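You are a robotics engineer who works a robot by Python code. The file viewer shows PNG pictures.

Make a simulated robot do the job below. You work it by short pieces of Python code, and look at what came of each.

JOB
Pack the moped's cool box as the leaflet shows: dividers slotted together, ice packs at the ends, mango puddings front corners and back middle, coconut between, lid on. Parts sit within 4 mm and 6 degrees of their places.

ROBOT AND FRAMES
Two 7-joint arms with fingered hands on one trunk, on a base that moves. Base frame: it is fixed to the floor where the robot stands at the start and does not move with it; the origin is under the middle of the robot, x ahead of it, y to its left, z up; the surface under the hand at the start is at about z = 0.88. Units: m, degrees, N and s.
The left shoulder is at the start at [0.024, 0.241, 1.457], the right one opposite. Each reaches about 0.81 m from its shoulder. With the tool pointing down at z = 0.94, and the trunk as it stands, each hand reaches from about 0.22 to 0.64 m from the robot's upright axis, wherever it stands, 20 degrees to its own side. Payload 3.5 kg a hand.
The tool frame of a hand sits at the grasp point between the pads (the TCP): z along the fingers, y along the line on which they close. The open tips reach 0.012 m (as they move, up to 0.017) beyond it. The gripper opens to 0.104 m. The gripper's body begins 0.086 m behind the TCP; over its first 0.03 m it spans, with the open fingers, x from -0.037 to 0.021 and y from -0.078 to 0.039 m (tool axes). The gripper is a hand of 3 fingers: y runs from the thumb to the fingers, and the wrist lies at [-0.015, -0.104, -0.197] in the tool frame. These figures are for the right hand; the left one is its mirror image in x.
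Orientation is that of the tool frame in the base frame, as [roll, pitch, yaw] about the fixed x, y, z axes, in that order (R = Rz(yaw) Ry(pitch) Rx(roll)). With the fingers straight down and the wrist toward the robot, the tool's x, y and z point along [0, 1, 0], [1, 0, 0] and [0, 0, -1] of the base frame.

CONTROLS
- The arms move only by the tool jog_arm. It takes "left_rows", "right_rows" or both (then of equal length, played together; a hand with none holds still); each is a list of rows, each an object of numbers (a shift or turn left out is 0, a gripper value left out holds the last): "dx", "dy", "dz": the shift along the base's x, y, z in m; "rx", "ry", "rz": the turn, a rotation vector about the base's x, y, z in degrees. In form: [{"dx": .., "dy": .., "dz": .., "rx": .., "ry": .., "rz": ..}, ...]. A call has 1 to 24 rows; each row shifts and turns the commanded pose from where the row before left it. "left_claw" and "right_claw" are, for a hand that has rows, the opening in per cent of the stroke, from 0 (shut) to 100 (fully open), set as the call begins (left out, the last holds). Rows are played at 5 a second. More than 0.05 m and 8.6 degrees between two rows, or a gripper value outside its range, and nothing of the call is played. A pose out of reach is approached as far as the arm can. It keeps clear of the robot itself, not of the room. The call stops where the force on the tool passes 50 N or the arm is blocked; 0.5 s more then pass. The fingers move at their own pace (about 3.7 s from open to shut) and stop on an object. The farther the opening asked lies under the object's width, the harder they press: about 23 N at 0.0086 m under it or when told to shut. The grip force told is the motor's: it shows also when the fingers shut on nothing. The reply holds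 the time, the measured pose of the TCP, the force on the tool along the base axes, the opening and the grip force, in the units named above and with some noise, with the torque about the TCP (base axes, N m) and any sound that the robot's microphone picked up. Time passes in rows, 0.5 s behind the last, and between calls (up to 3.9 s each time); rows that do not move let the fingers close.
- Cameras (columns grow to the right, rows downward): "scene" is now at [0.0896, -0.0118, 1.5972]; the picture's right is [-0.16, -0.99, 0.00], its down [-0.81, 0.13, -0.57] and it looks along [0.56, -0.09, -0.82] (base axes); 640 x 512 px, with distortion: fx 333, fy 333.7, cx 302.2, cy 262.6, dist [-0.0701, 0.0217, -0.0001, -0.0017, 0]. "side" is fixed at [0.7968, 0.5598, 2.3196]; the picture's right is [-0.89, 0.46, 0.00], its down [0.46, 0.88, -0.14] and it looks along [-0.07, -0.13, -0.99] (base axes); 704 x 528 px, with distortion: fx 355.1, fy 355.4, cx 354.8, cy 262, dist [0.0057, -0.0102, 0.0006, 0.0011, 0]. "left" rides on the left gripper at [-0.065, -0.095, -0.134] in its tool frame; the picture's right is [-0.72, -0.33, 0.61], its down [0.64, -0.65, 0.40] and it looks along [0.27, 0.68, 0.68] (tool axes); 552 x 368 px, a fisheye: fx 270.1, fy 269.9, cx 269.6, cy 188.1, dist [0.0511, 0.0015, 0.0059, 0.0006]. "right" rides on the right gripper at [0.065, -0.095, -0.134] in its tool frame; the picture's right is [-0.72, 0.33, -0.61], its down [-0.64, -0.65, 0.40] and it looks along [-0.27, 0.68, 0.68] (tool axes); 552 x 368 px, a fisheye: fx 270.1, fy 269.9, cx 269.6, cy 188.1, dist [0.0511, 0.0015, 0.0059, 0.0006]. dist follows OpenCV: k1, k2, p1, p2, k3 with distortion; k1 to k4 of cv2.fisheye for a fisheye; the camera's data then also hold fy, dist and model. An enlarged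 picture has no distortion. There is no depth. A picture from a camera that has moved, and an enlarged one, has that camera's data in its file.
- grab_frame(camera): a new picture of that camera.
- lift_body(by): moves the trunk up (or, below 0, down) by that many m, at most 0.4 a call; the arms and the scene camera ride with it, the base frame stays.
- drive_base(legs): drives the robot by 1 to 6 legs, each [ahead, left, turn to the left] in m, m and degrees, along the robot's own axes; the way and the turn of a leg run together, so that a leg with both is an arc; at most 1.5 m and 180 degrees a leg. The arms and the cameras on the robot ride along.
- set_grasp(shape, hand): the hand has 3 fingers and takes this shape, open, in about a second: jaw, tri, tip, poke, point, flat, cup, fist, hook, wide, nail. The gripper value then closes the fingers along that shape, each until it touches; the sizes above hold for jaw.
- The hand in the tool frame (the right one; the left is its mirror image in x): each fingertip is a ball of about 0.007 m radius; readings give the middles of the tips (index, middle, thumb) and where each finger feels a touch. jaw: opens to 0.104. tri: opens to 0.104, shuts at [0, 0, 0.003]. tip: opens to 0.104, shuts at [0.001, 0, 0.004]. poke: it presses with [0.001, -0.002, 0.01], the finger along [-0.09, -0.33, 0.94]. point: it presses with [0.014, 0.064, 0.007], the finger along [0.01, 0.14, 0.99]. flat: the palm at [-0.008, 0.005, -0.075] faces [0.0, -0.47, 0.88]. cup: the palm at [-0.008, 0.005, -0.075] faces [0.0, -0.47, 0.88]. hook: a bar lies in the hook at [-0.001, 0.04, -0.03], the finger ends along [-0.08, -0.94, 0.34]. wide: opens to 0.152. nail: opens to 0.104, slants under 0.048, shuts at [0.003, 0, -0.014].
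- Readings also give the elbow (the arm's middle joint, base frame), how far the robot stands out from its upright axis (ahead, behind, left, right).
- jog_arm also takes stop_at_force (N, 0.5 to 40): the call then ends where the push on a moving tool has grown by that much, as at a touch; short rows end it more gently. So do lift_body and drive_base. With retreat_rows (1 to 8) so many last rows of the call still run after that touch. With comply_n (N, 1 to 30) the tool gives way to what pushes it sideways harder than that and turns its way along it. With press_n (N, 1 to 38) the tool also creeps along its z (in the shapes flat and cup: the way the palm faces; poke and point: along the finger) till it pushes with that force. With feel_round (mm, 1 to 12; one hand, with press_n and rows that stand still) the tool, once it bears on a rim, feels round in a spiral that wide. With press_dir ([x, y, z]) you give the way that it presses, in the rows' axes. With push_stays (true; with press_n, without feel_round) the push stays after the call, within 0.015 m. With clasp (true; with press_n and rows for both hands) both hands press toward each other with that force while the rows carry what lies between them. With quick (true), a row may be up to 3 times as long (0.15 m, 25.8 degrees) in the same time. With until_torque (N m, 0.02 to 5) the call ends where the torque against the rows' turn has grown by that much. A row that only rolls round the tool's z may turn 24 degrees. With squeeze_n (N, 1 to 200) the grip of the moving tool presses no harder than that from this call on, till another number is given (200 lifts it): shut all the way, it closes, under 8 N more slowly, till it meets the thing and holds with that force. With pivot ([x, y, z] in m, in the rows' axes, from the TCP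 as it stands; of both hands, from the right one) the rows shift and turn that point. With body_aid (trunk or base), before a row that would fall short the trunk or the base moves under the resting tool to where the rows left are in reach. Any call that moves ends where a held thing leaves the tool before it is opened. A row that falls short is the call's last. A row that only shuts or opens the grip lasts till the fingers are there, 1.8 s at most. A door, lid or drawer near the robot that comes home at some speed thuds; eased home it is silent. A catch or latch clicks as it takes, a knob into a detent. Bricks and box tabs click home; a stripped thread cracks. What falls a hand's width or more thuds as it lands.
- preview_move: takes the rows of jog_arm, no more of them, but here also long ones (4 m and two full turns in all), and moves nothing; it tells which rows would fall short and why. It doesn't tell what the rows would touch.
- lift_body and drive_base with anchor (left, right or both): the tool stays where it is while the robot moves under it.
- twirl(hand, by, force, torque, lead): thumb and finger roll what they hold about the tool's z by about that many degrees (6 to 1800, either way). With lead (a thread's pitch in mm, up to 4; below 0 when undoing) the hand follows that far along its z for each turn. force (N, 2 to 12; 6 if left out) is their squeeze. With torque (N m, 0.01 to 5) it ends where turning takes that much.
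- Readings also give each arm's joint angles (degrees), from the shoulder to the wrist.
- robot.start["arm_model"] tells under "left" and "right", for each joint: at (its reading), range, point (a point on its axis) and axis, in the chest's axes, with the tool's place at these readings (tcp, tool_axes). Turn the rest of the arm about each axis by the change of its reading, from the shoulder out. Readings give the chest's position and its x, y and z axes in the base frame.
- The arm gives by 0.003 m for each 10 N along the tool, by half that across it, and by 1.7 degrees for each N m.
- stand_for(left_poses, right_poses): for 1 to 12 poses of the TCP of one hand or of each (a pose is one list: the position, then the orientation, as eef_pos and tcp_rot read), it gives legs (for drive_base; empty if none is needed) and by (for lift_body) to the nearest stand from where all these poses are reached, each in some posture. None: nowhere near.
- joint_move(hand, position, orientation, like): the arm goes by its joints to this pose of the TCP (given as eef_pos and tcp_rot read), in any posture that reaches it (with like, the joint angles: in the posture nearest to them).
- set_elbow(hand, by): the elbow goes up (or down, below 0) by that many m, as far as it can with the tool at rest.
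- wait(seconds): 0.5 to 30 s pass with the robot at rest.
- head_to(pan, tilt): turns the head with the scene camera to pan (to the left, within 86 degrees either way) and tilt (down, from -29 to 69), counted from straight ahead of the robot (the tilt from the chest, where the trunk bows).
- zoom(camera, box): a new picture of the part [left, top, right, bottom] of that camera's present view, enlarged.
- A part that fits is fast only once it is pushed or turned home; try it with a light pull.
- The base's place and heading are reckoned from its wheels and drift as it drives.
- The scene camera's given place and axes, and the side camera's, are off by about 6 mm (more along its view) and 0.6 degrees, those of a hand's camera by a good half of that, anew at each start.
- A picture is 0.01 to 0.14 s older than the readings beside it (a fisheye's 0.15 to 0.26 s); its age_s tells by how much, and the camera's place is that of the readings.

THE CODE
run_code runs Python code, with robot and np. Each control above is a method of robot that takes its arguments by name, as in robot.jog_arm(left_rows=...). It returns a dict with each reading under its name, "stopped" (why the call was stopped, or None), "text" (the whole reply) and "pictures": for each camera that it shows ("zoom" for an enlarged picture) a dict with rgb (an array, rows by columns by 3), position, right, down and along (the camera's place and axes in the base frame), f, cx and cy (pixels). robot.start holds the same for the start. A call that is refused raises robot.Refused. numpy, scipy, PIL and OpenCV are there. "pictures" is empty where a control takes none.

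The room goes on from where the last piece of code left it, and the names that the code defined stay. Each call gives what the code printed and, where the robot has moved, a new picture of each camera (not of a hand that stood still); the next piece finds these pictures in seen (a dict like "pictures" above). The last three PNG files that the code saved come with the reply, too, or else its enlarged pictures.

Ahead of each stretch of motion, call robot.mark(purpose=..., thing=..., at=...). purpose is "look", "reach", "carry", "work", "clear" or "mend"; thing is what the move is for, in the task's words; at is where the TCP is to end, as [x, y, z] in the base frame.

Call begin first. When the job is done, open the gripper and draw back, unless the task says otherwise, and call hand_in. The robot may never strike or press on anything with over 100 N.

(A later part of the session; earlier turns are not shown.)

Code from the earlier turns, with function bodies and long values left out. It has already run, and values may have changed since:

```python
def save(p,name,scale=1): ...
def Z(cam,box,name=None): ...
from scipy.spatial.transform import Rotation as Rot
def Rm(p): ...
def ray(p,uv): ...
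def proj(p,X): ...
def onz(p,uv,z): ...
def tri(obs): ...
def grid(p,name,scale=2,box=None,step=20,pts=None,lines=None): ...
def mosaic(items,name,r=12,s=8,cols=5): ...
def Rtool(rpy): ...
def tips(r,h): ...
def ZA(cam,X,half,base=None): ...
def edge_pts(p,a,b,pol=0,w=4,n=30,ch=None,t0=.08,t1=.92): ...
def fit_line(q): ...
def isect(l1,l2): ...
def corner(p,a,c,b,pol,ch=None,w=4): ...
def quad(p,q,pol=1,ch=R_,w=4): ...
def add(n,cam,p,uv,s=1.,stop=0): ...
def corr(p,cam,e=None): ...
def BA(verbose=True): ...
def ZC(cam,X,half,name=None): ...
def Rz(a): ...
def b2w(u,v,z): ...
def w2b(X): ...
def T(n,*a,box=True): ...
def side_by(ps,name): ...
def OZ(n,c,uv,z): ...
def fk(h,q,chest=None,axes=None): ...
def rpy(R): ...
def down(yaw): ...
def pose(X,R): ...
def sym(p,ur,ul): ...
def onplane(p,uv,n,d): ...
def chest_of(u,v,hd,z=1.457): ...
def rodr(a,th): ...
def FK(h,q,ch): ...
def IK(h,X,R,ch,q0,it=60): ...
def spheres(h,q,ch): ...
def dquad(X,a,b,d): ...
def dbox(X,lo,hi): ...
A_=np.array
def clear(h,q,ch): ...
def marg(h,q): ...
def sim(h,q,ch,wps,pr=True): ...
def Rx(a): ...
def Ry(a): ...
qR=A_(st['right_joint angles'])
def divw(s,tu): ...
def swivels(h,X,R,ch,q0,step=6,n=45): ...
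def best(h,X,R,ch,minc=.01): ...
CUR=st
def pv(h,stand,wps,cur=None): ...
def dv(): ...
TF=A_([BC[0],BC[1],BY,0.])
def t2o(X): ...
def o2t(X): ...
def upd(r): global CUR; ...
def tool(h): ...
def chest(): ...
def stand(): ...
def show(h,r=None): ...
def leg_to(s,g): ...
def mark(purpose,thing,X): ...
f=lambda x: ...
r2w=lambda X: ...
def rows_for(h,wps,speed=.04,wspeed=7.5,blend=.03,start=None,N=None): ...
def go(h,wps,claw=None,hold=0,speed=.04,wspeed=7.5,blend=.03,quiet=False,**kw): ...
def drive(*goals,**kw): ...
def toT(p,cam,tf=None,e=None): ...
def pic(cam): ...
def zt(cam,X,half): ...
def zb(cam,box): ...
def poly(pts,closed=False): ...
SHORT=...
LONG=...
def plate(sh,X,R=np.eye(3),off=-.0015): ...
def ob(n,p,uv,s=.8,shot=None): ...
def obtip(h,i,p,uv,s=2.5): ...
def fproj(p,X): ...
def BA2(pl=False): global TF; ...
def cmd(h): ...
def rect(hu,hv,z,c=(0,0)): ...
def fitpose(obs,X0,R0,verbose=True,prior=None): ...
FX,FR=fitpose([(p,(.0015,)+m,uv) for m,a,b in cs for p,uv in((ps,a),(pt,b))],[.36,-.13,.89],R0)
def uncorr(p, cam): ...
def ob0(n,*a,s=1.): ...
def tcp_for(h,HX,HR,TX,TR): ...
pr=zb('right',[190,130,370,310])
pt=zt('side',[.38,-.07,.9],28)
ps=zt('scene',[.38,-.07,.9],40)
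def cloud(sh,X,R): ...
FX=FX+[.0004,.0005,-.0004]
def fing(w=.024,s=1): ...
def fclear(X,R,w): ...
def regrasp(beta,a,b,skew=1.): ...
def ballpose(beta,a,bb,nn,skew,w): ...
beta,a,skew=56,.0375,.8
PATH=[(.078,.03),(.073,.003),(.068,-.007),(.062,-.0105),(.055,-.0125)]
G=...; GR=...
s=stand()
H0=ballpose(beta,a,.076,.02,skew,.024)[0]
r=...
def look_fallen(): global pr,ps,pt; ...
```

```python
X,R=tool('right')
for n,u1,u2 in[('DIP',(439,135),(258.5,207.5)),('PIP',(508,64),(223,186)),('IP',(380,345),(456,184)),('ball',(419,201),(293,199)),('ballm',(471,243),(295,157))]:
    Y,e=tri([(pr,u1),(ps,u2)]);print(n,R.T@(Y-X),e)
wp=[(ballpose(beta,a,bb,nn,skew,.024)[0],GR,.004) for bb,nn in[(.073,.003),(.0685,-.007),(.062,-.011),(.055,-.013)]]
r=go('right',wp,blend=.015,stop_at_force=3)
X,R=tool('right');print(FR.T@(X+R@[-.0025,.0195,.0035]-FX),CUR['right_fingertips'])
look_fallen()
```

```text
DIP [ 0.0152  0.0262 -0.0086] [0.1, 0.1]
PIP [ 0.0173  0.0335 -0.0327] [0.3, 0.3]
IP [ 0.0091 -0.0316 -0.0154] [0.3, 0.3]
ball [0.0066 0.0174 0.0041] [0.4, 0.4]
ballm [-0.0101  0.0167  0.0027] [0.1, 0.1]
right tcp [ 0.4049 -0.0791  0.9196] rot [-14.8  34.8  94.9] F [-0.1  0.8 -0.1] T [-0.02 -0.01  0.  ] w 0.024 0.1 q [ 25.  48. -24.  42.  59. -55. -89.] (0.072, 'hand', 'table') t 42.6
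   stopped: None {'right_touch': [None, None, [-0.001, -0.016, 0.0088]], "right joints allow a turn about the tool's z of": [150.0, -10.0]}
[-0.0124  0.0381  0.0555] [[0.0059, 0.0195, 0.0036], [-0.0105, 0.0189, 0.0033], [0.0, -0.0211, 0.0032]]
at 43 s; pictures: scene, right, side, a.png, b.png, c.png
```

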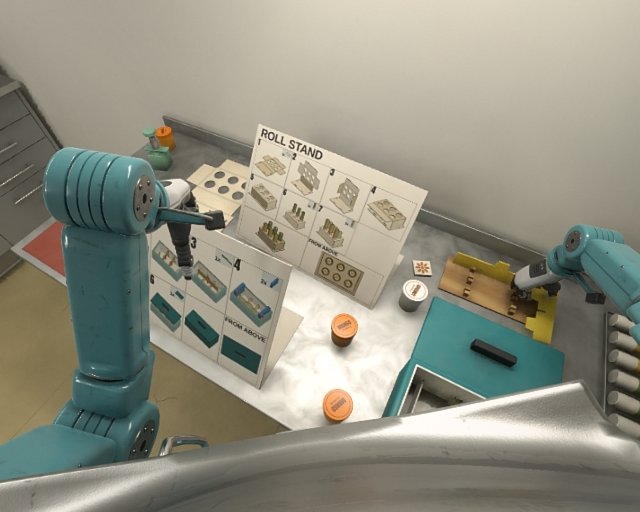

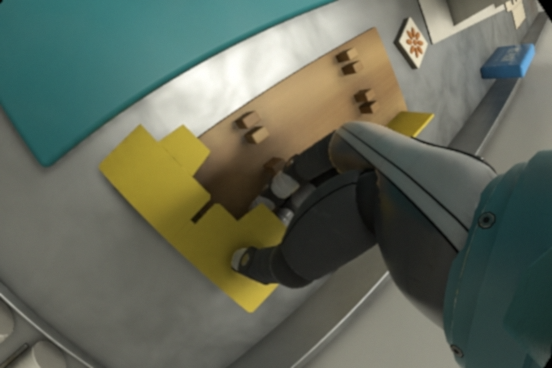

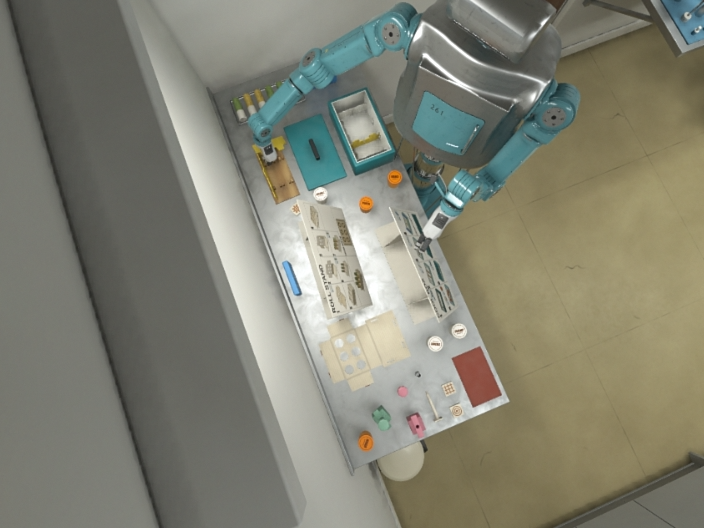

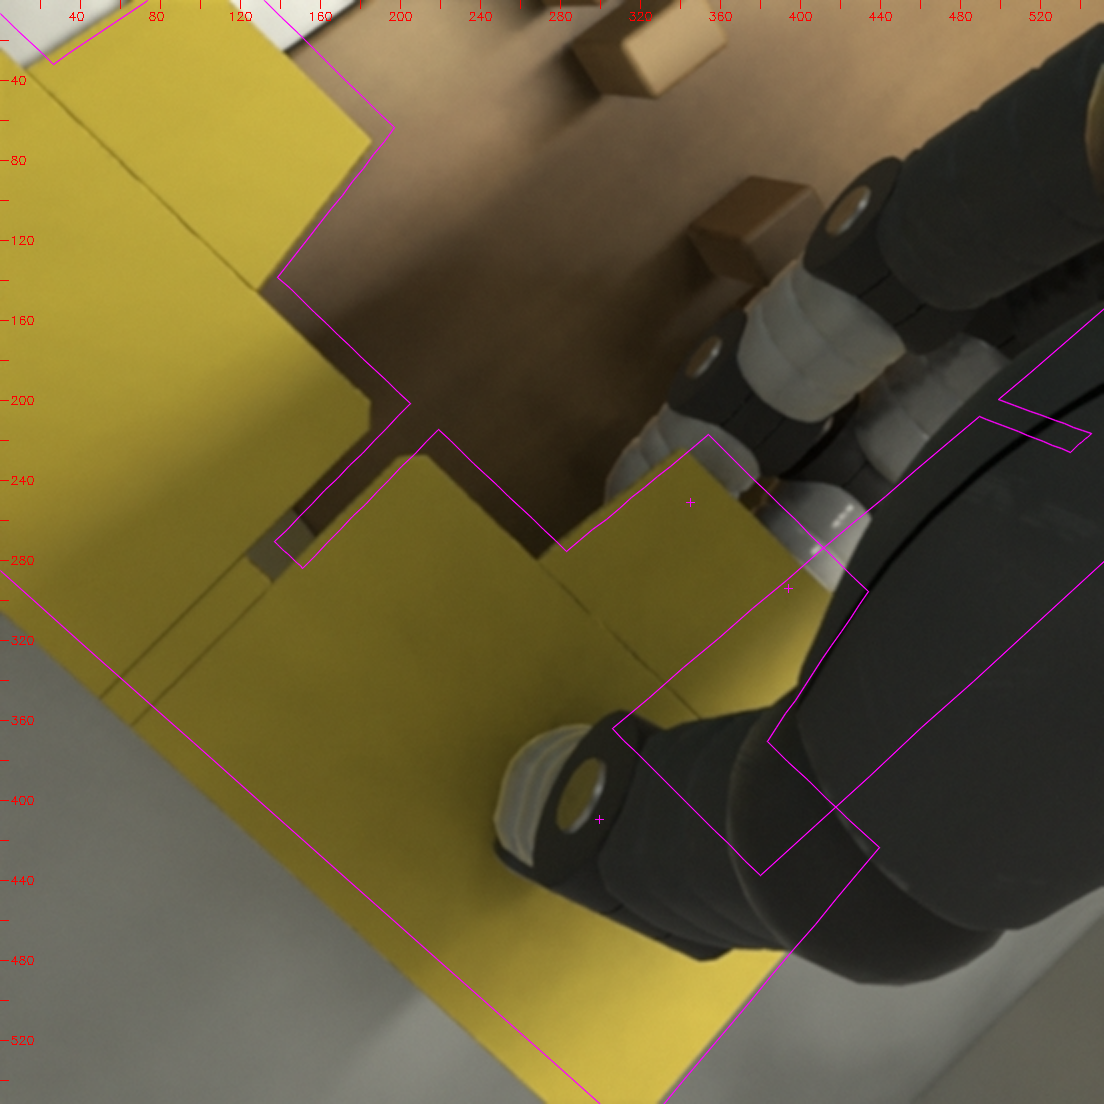

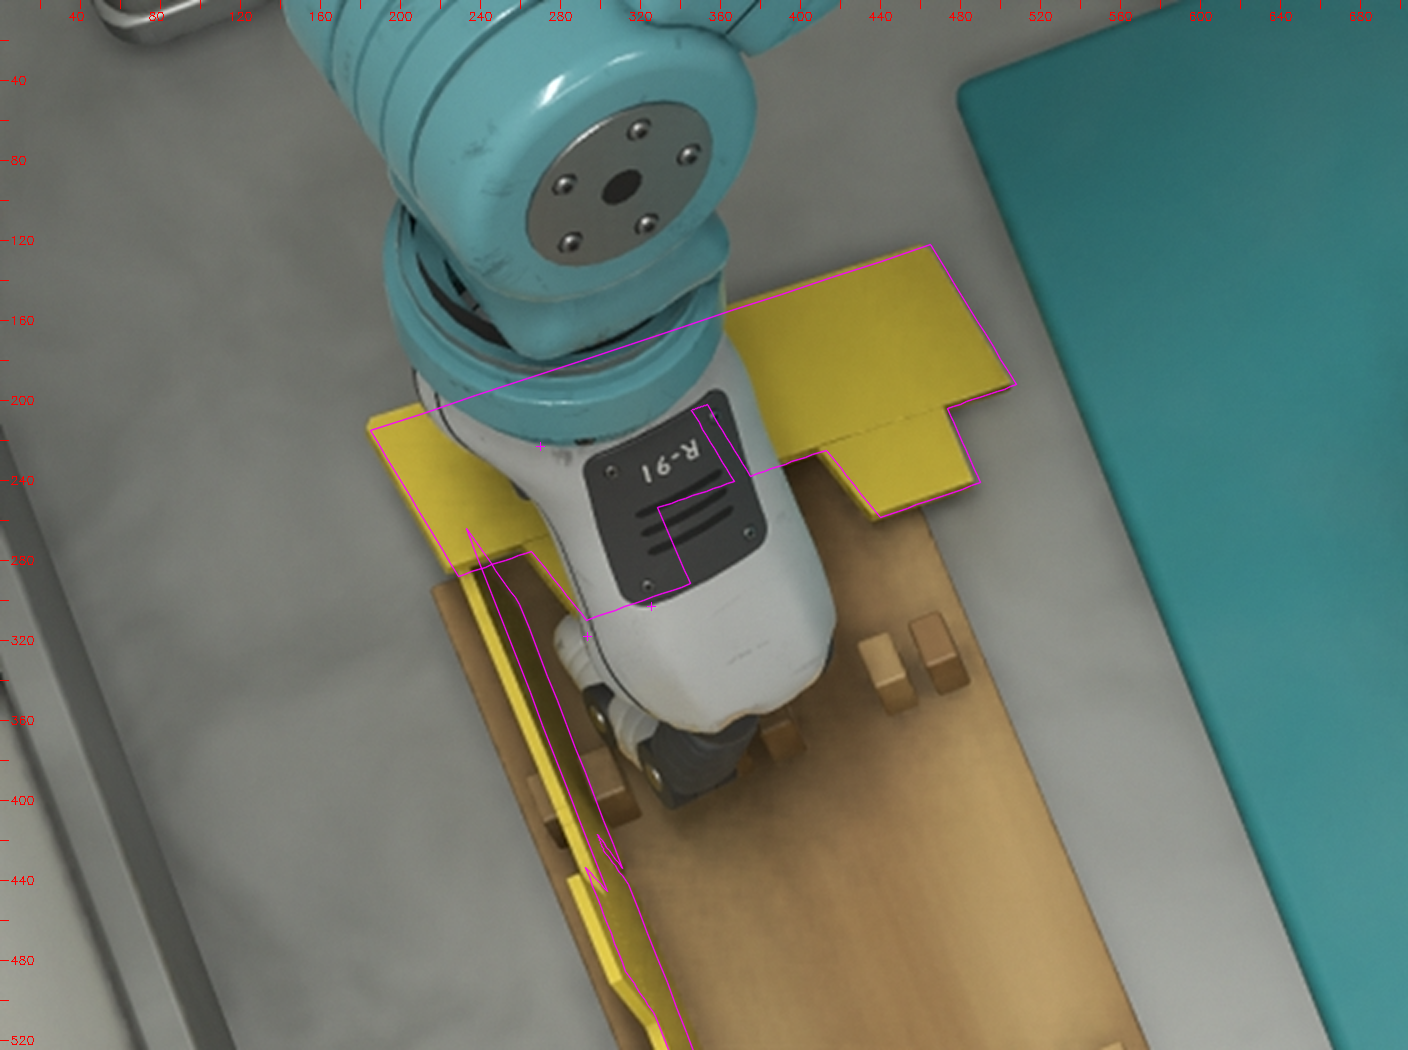

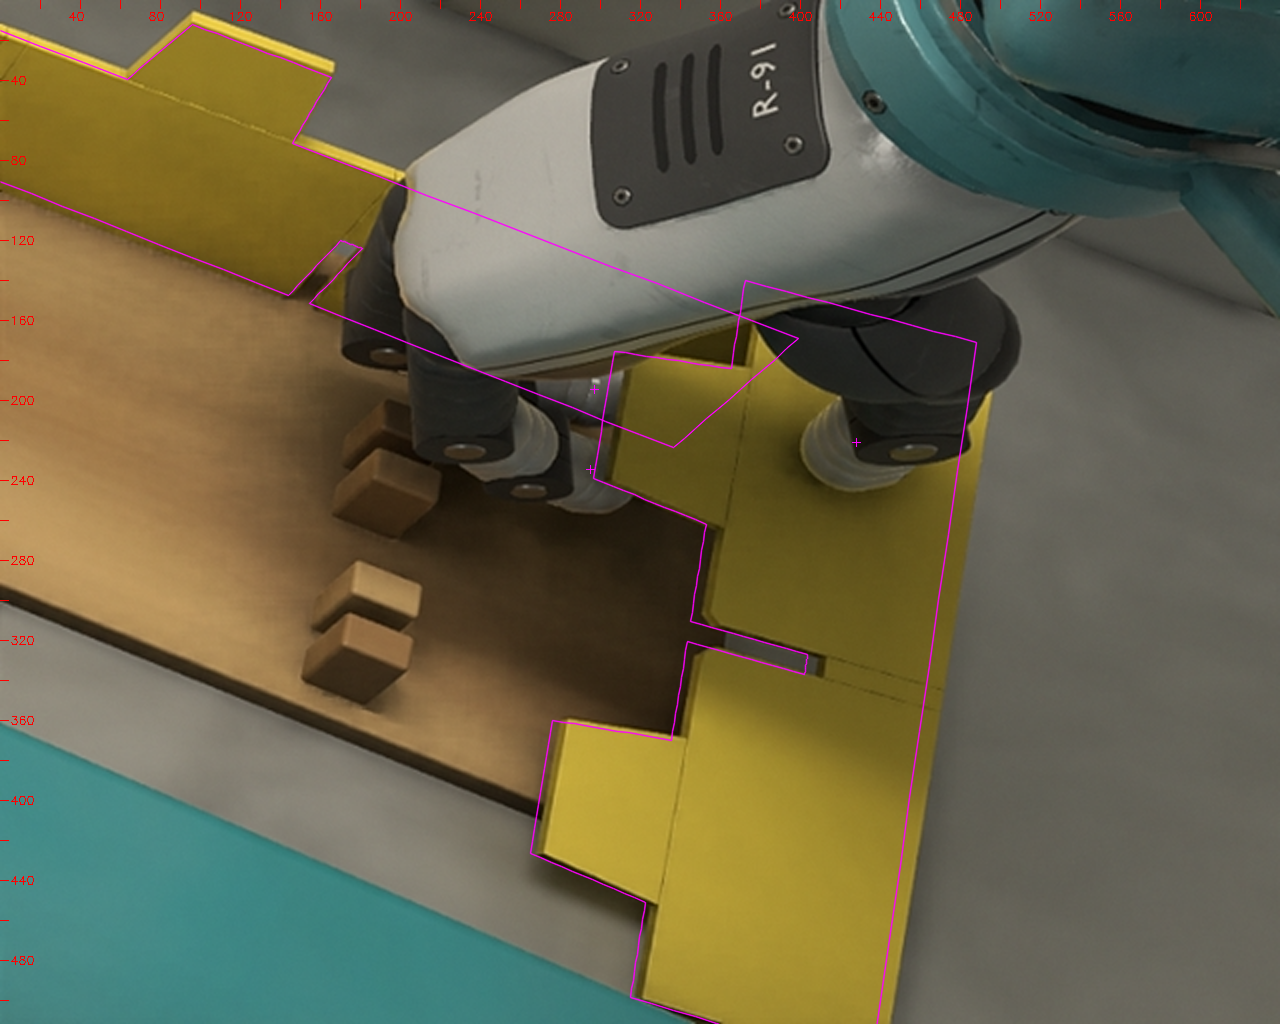

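```python
obs=[(pr,(.0015,-.0238,.06),(186,71)),(pr,(.0015,-.0211,.04),(129,146)),(pr,(.0015,.0211,.04),(269,279)),(pr,(.0015,.0238,.06),(341.5,224)),(pr,(.0015,-.0521,.04),(11,34)),(pr,(.0015,.002,0),(66,363)),(pr,(.0015,-.002,0),(50,349)),
(ps,(.0015,.0494,.06),(316,177)),(ps,(.0015,.0238,.06),(305.5,240.5)),(ps,(.0015,.0211,.04),(362,264)),(ps,(.0015,-.0238,.06),(283.5,360)),(ps,(.0015,-.0494,.06),(272,426.5)),(ps,(.0015,-.07,.04),(321,499)),(ps,(.0015,.002,0),(471,345)),
(pt,(.0015,.07,.04),(224,283)),(pt,(.0015,-.07,.04),(506.5,191)),(pt,(.0015,-.0238,.06),(437,257))]
F2,FR2=fitpose(obs,FX,FR);print(FR.T@(F2-FX),Rot.from_matrix(FR.T@FR2).as_rotvec(degrees=True))
X,R=tool('right')
for b in[(.0066,.018,.004),(-.0102,.0175,.003),(0,-.021,.003)]:print(FR2.T@(X+R@A_(b)-F2))
print('L corner',FR2.T@(A_([.4295,.019-.1068,.926])-F2))
```

```text
pose [ 0.3757 -0.1285  0.9048] res [ 2.6 -0.4 -0.6 -1.3  2.1  5.5  1.7  3.1  5.7  1.4 -0.5  0.3  0.8  0.9 -0.2  1.7 -0.9  1.2 -1.   1.4 -0.2  1.8 -0.4  1.4  0.1  1.6 -0.3  3.7  1.
 -1.3  0.7 -3.9  0.4 -3.5]
[ 0.0002 -0.0011 -0.0028] [-0.9768 -0.2249  1.0002]
[-0.0102  0.0296  0.0566]
[-0.011   0.0464  0.0583]
[0.0117 0.0416 0.0259]
L corner [0.0011 0.0627 0.0327]
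at 43 s; pictures: none, as the robot has not moved
```

```python
def rel(h,steps,claw=None,quiet=False,**kw):
    rows=[]
    for s_ in steps:
        s_=np.r_[s_,0,0,0][:6];rows.append(dict(zip(['dx','dy','dz','rx','ry','rz'],map(float,np.r_[Rz(TF[2])@s_[:3],Rz(TF[2])@s_[3:]]))))
    a_={h+'_rows':rows,**kw}
    if claw is not None:a_[h+'_claw']=claw
    r=upd(robot.jog_arm(**a_))
    if not quiet:show(h,r)
    return r
X,R=tool('right');y=R[:,1]
r=rel('right',[-y*.0012,-y*.0023,-y*.0022],claw=12)
print(CUR['right_fingertips'])
look_fallen()
```

```text
right tcp [ 0.4048 -0.0858  0.9222] rot [-14.7  34.9  95. ] F [-0.5 -0.9  1. ] T [-0.02 -0.02 -0.03] w 0.0155 4.5 q [ 24.  48. -24.  43.  60. -56. -89.] (0.076, 'hand', 'table') t 43.8
   stopped: None {'right_touch': [None, None, [-0.0001, -0.0072, 0.0061]], "right joints allow a turn about the tool's z of": [150.0, -10.0]}
[[0.0054, 0.0096, 0.0032], [-0.0116, 0.0142, 0.0025], [-0.0005, -0.0118, 0.0023]]
at 44 s; pictures: scene, right, side, a.png, b.png, c.png
```

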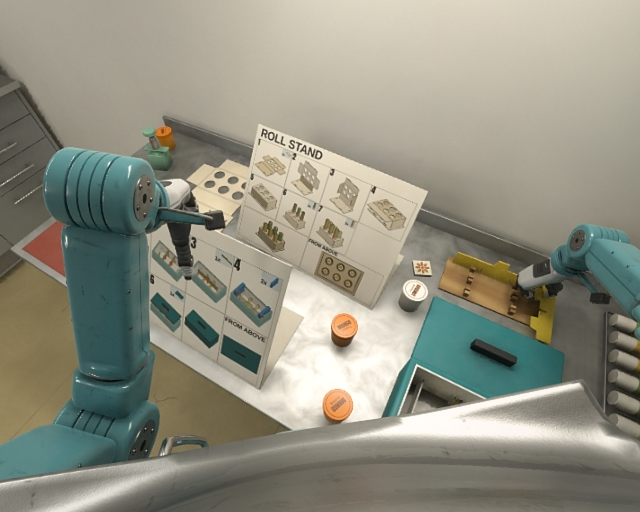

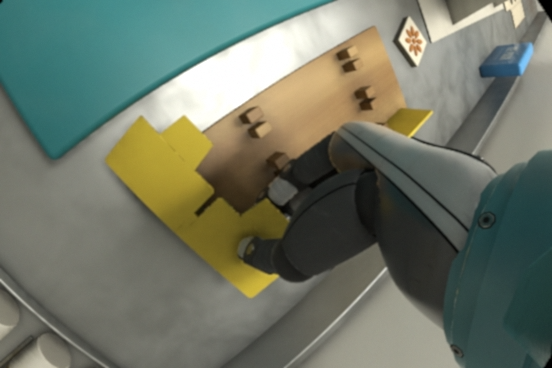

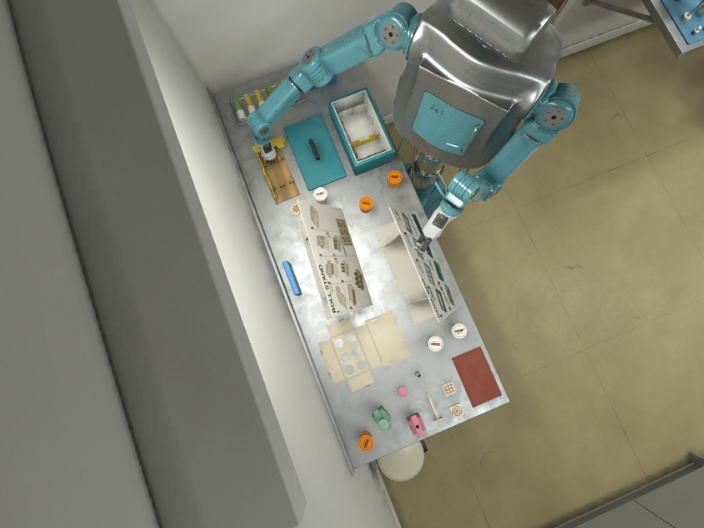

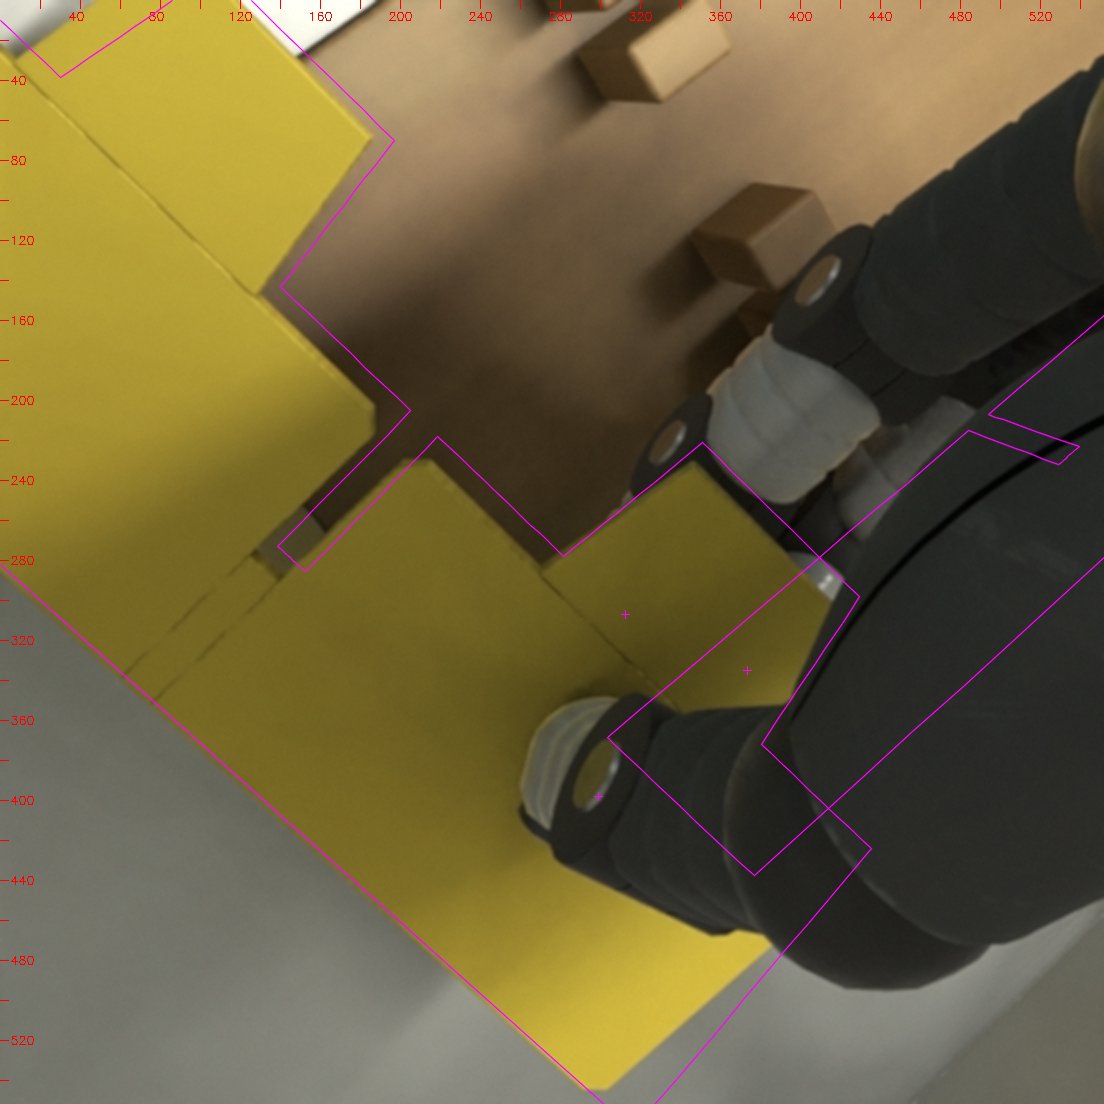

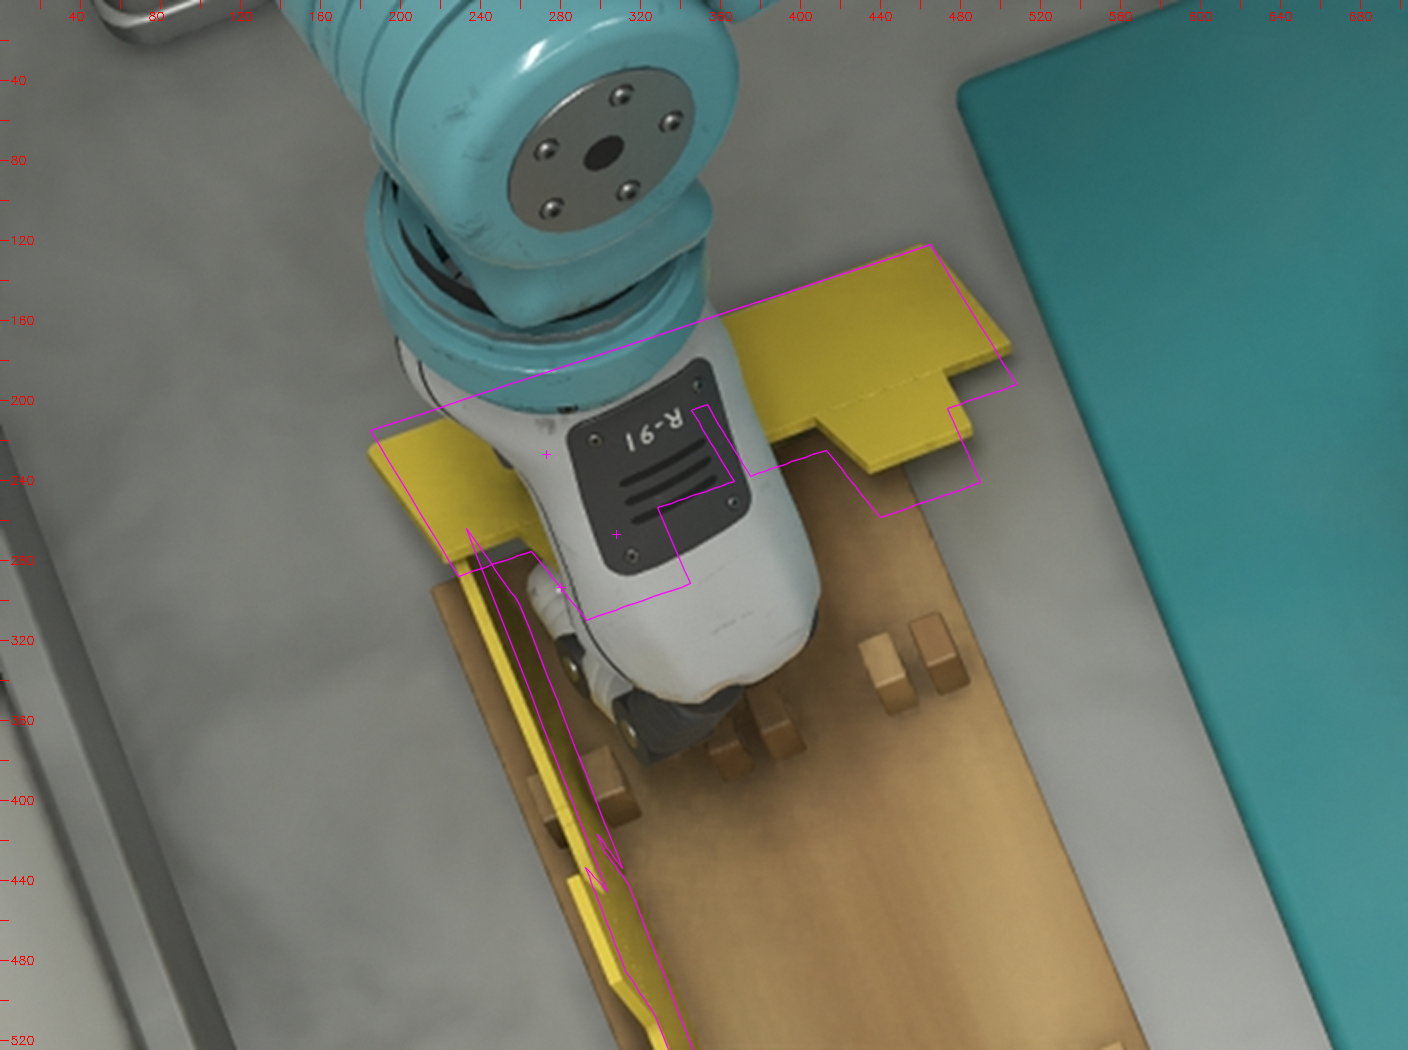

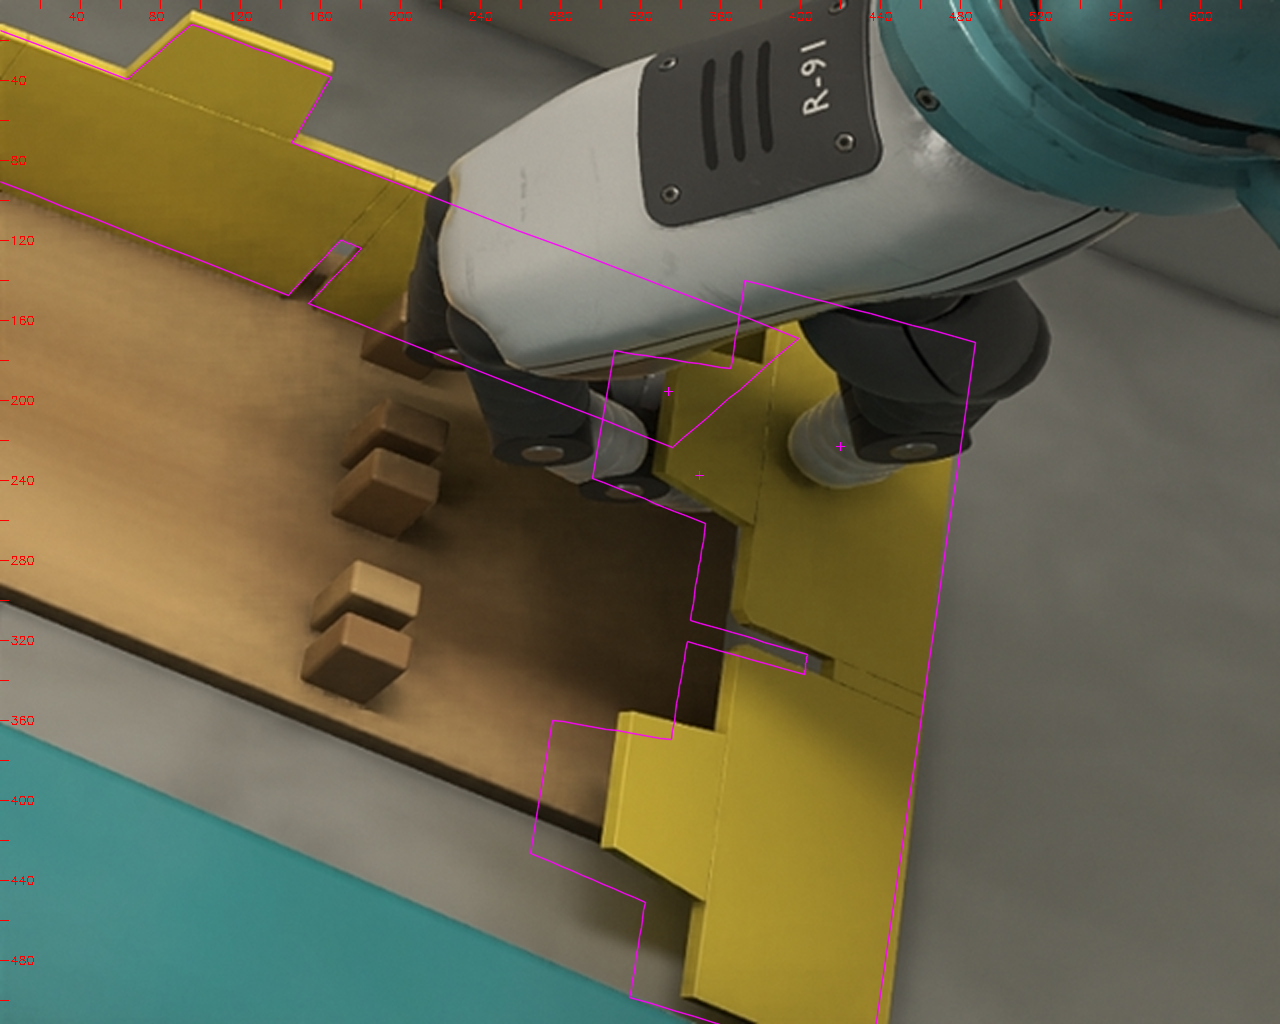

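```python
obs=[(pr,(.0015,-.0238,.06),(186,68)),(pr,(.0015,-.0211,.04),(128,147)),(pr,(.0015,.0211,.04),(271,286)),(pr,(.0015,.0238,.06),(346.5,230.5)),(pr,(.0015,-.0521,.04),(6,30)),(pr,(.0015,.002,0),(77,351)),(pr,(.0015,-.002,0),(61,338)),
(ps,(.0015,.0238,.06),(333,237)),(ps,(.0015,.0211,.04),(376,262)),(ps,(.0015,-.0238,.06),(316.5,356)),(ps,(.0015,-.0494,.06),(307,423.5)),(ps,(.0015,-.07,.04),(347,498)),(ps,(.0015,.002,0),(461,348)),
(pt,(.0015,.07,.04),(223,278)),(pt,(.0015,-.07,.04),(505,171)),(pt,(.0015,-.0238,.06),(435,233))]
F2,FR2=fitpose(obs,FX,FR);print(Rot.from_matrix(FR.T@FR2).as_rotvec(degrees=True))
X,R=tool('right')
for b in CUR['right_fingertips']:print(FR2.T@(X+R@A_(b)-F2))
Lc=A_([.4295,.019-.1068,.925]);print('L corner',FR2.T@(Lc-F2),'in tool',R.T@(Lc-X),'front corner in tool',R.T@(F2+FR2@[0,-.07,0]-X))
```

```text
pose [ 0.3762 -0.1261  0.9001] res [ 0.1 -0.2 -2.5 -0.4  2.3  3.9  4.8  5.6  0.1  0.9 -1.5  0.4  0.2  0.9 -3.  -1.7 -2.4  0.2 -1.3  0.3 -0.  -0.1 -0.6  0.7 -4.4  2.4  2.8 -1.6  3.5
 -4.   2.7 -5.4]
[-1.2235 19.6624  4.7304]
[-0.0095  0.0327  0.0402]
[-0.0141  0.0491  0.0444]
[0.008  0.0405 0.0289]
L corner [-0.0016  0.0629  0.031 ] in tool [-0.0236 -0.005   0.0062] front corner in tool [ 0.1107 -0.0116  0.0298]
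at 44 s; pictures: none, as the robot has not moved
```

```python
X,R=tool('right');y=R[:,1]
r=rel('right',[-y*.0005,-y*.0018,-y*.0018,-y*.0018,[0,0,0],[0,0,0]],claw=0,squeeze_n=7)
print(CUR['right_fingertips'])
look_fallen()
```

```text
right tcp [ 0.4065 -0.0887  0.9254] rot [-14.7  34.8  94.9] F [ 0.1 -1.3  0.1] T [ 0.02 -0.01  0.01] w 0.0093 7.3 q [ 24.  49. -23.  43.  60. -56. -90.] (0.079, 'hand', 'table') t 45.5
   stopped: None {'left_mean force': [-0.15, -0.04, -0.28], 'right_mean force': [-0.12, -0.28, 0.06], 'right_touch': [[0.006, 0.0019, 0.0009], None, [0.0006, -0.0017, 0.0031]], "right joints allow a turn about the tool's z of": [150.0, -10.0]}
[[0.0059, 0.0075, 0.0036], [-0.0107, 0.0084, 0.0031], [0.0001, -0.0081, 0.0011]]
at 46 s; pictures: scene, right, side, a.png, b.png, c.png
```

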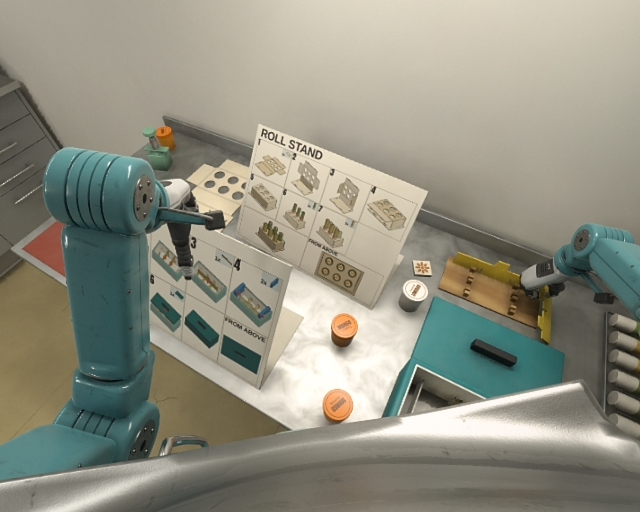

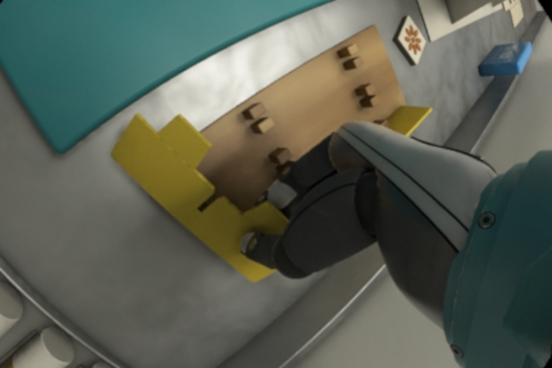

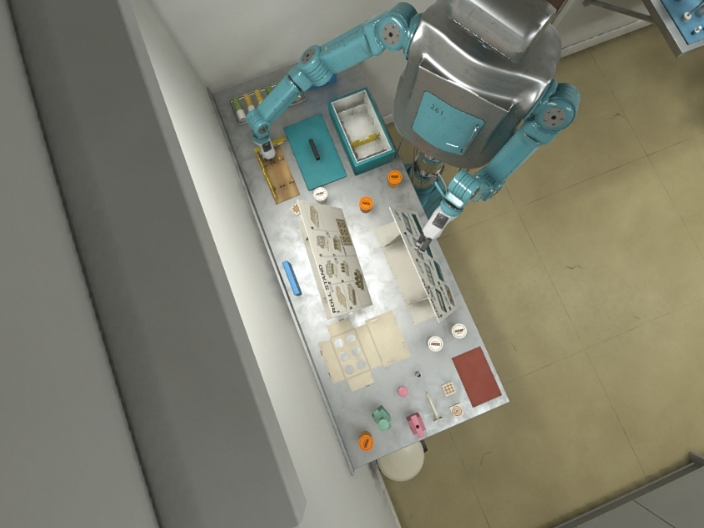

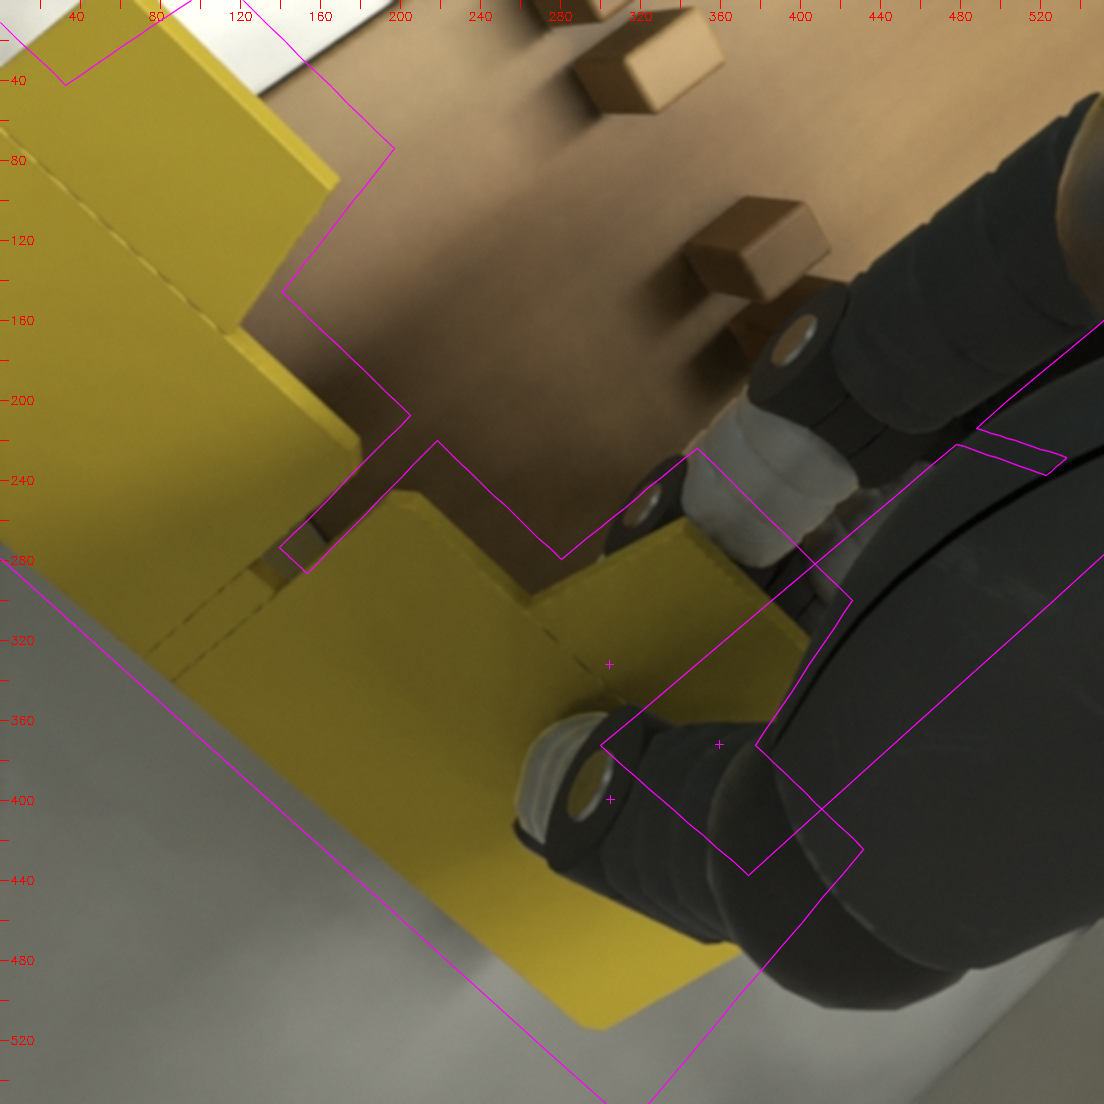

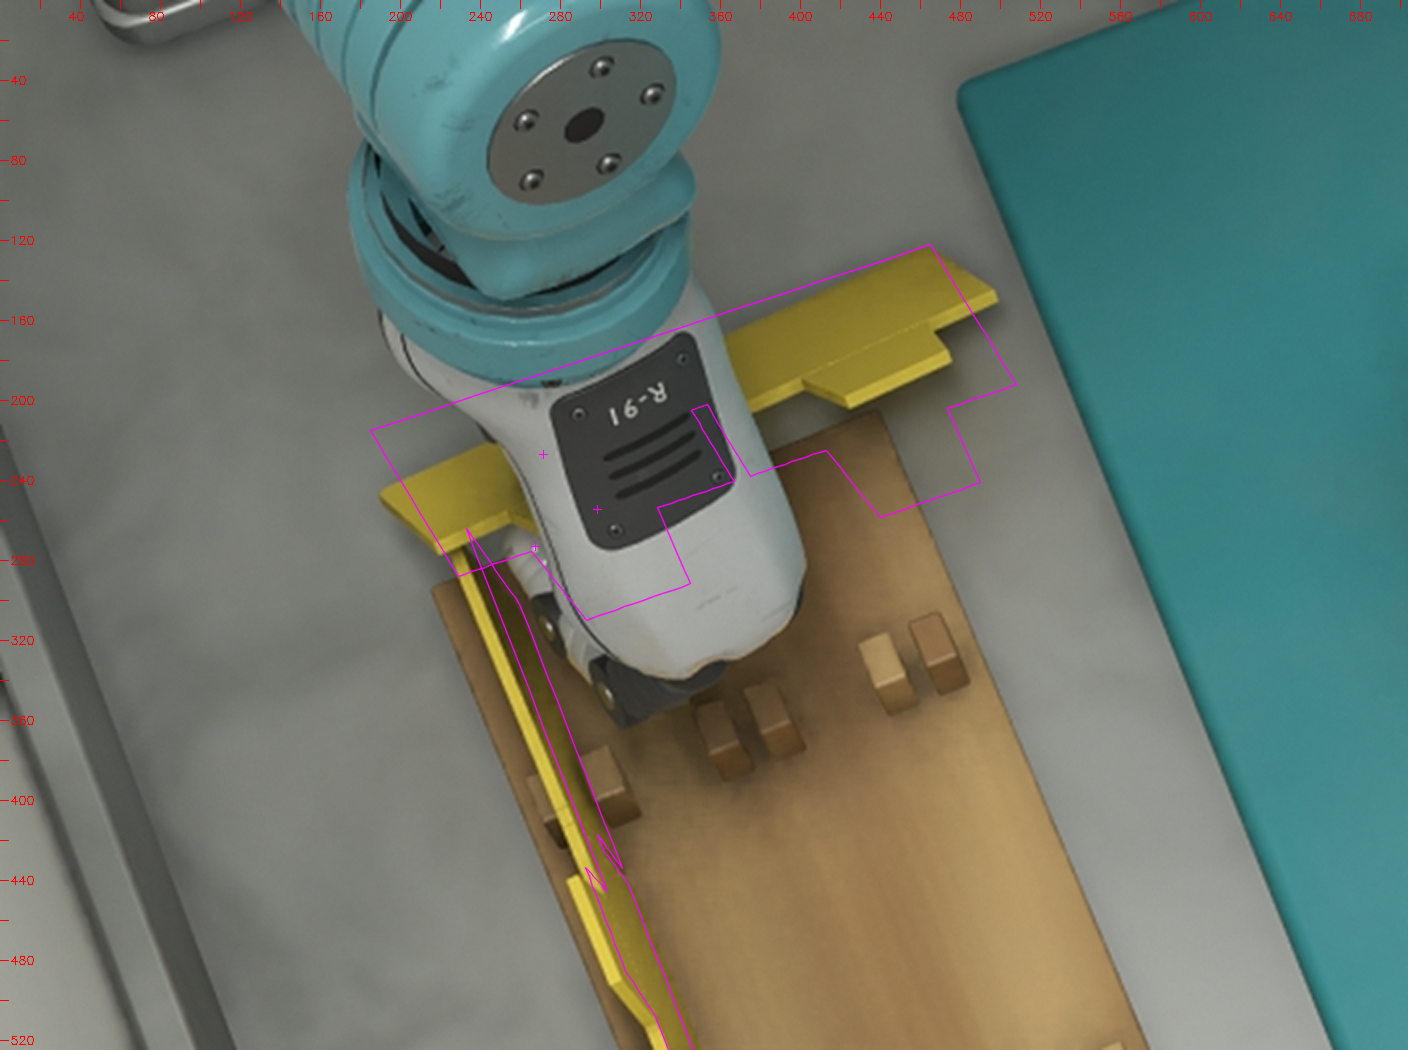

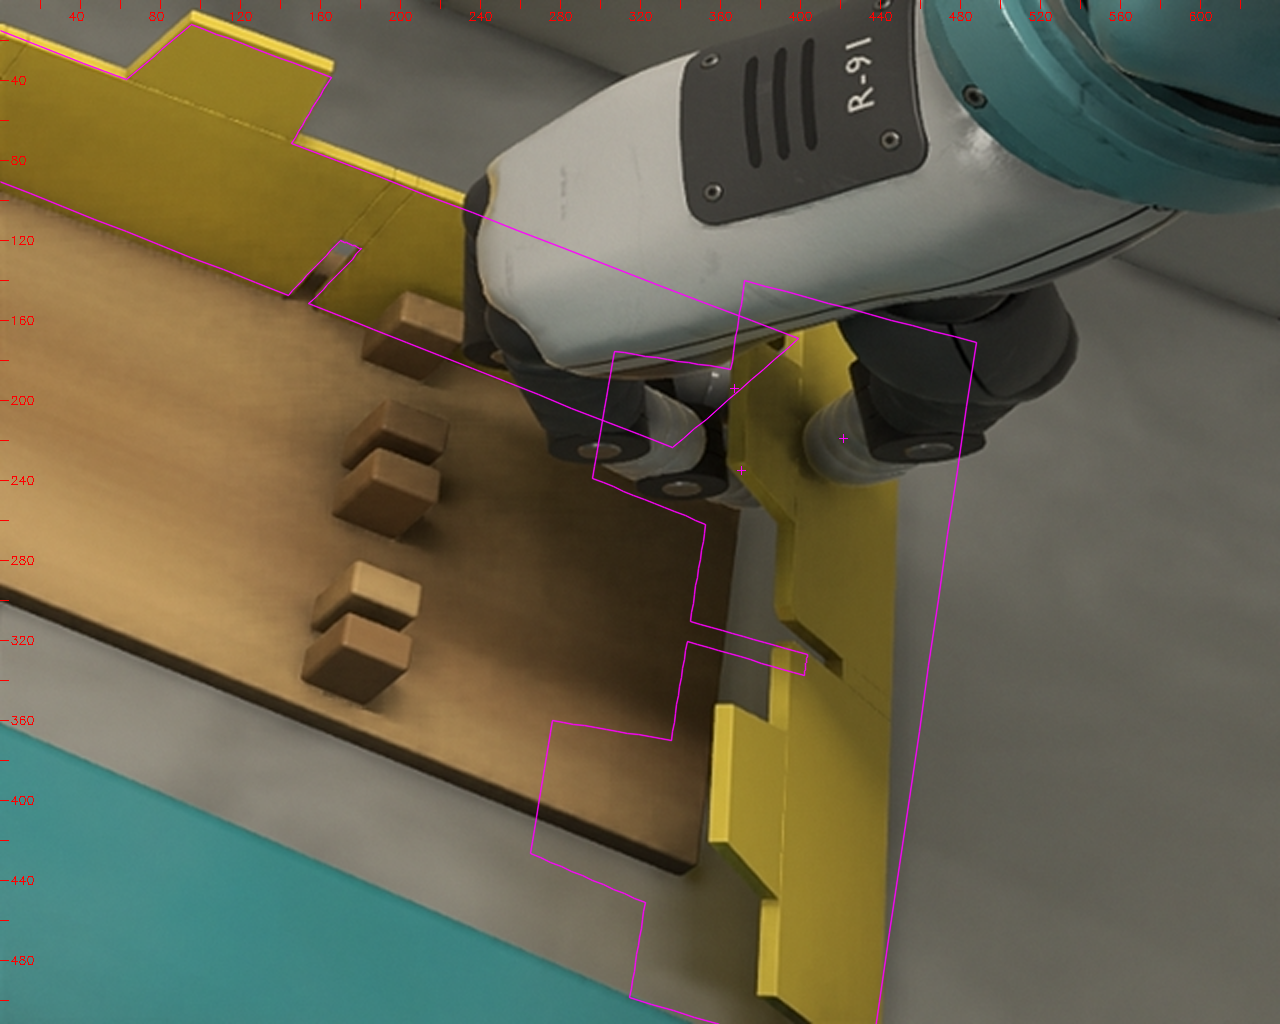

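```python
X,R=tool('right')
r=go('right',[(X+[0,-.006,.016],R,.004)],hold=1)
print(CUR['right_fingertips'])
look_fallen()
```

```text
right tcp [ 0.4052 -0.0948  0.9409] rot [-14.7  34.8  94.9] F [-0.   0.4 -0.3] T [-0.02 -0.   -0.02] w 0.0054 7.0 q [ 22.  52. -22.  48.  61. -58. -88.] (0.095, 'hand', 'table') t 47.2
   stopped: None {'right_touch': [[0.0064, 0.0009, 0.0018], [-0.0117, 0.0023, 0.0035], [0.0016, -0.0025, 0.0025]], "right joints allow a turn about the tool's z of": [170.0, -20.0]}
[[0.0059, 0.0061, 0.002], [-0.0108, 0.0077, 0.003], [-0.0004, -0.0085, 0.0022]]
at 47 s; pictures: scene, right, side, a.png, b.png, c.png
```

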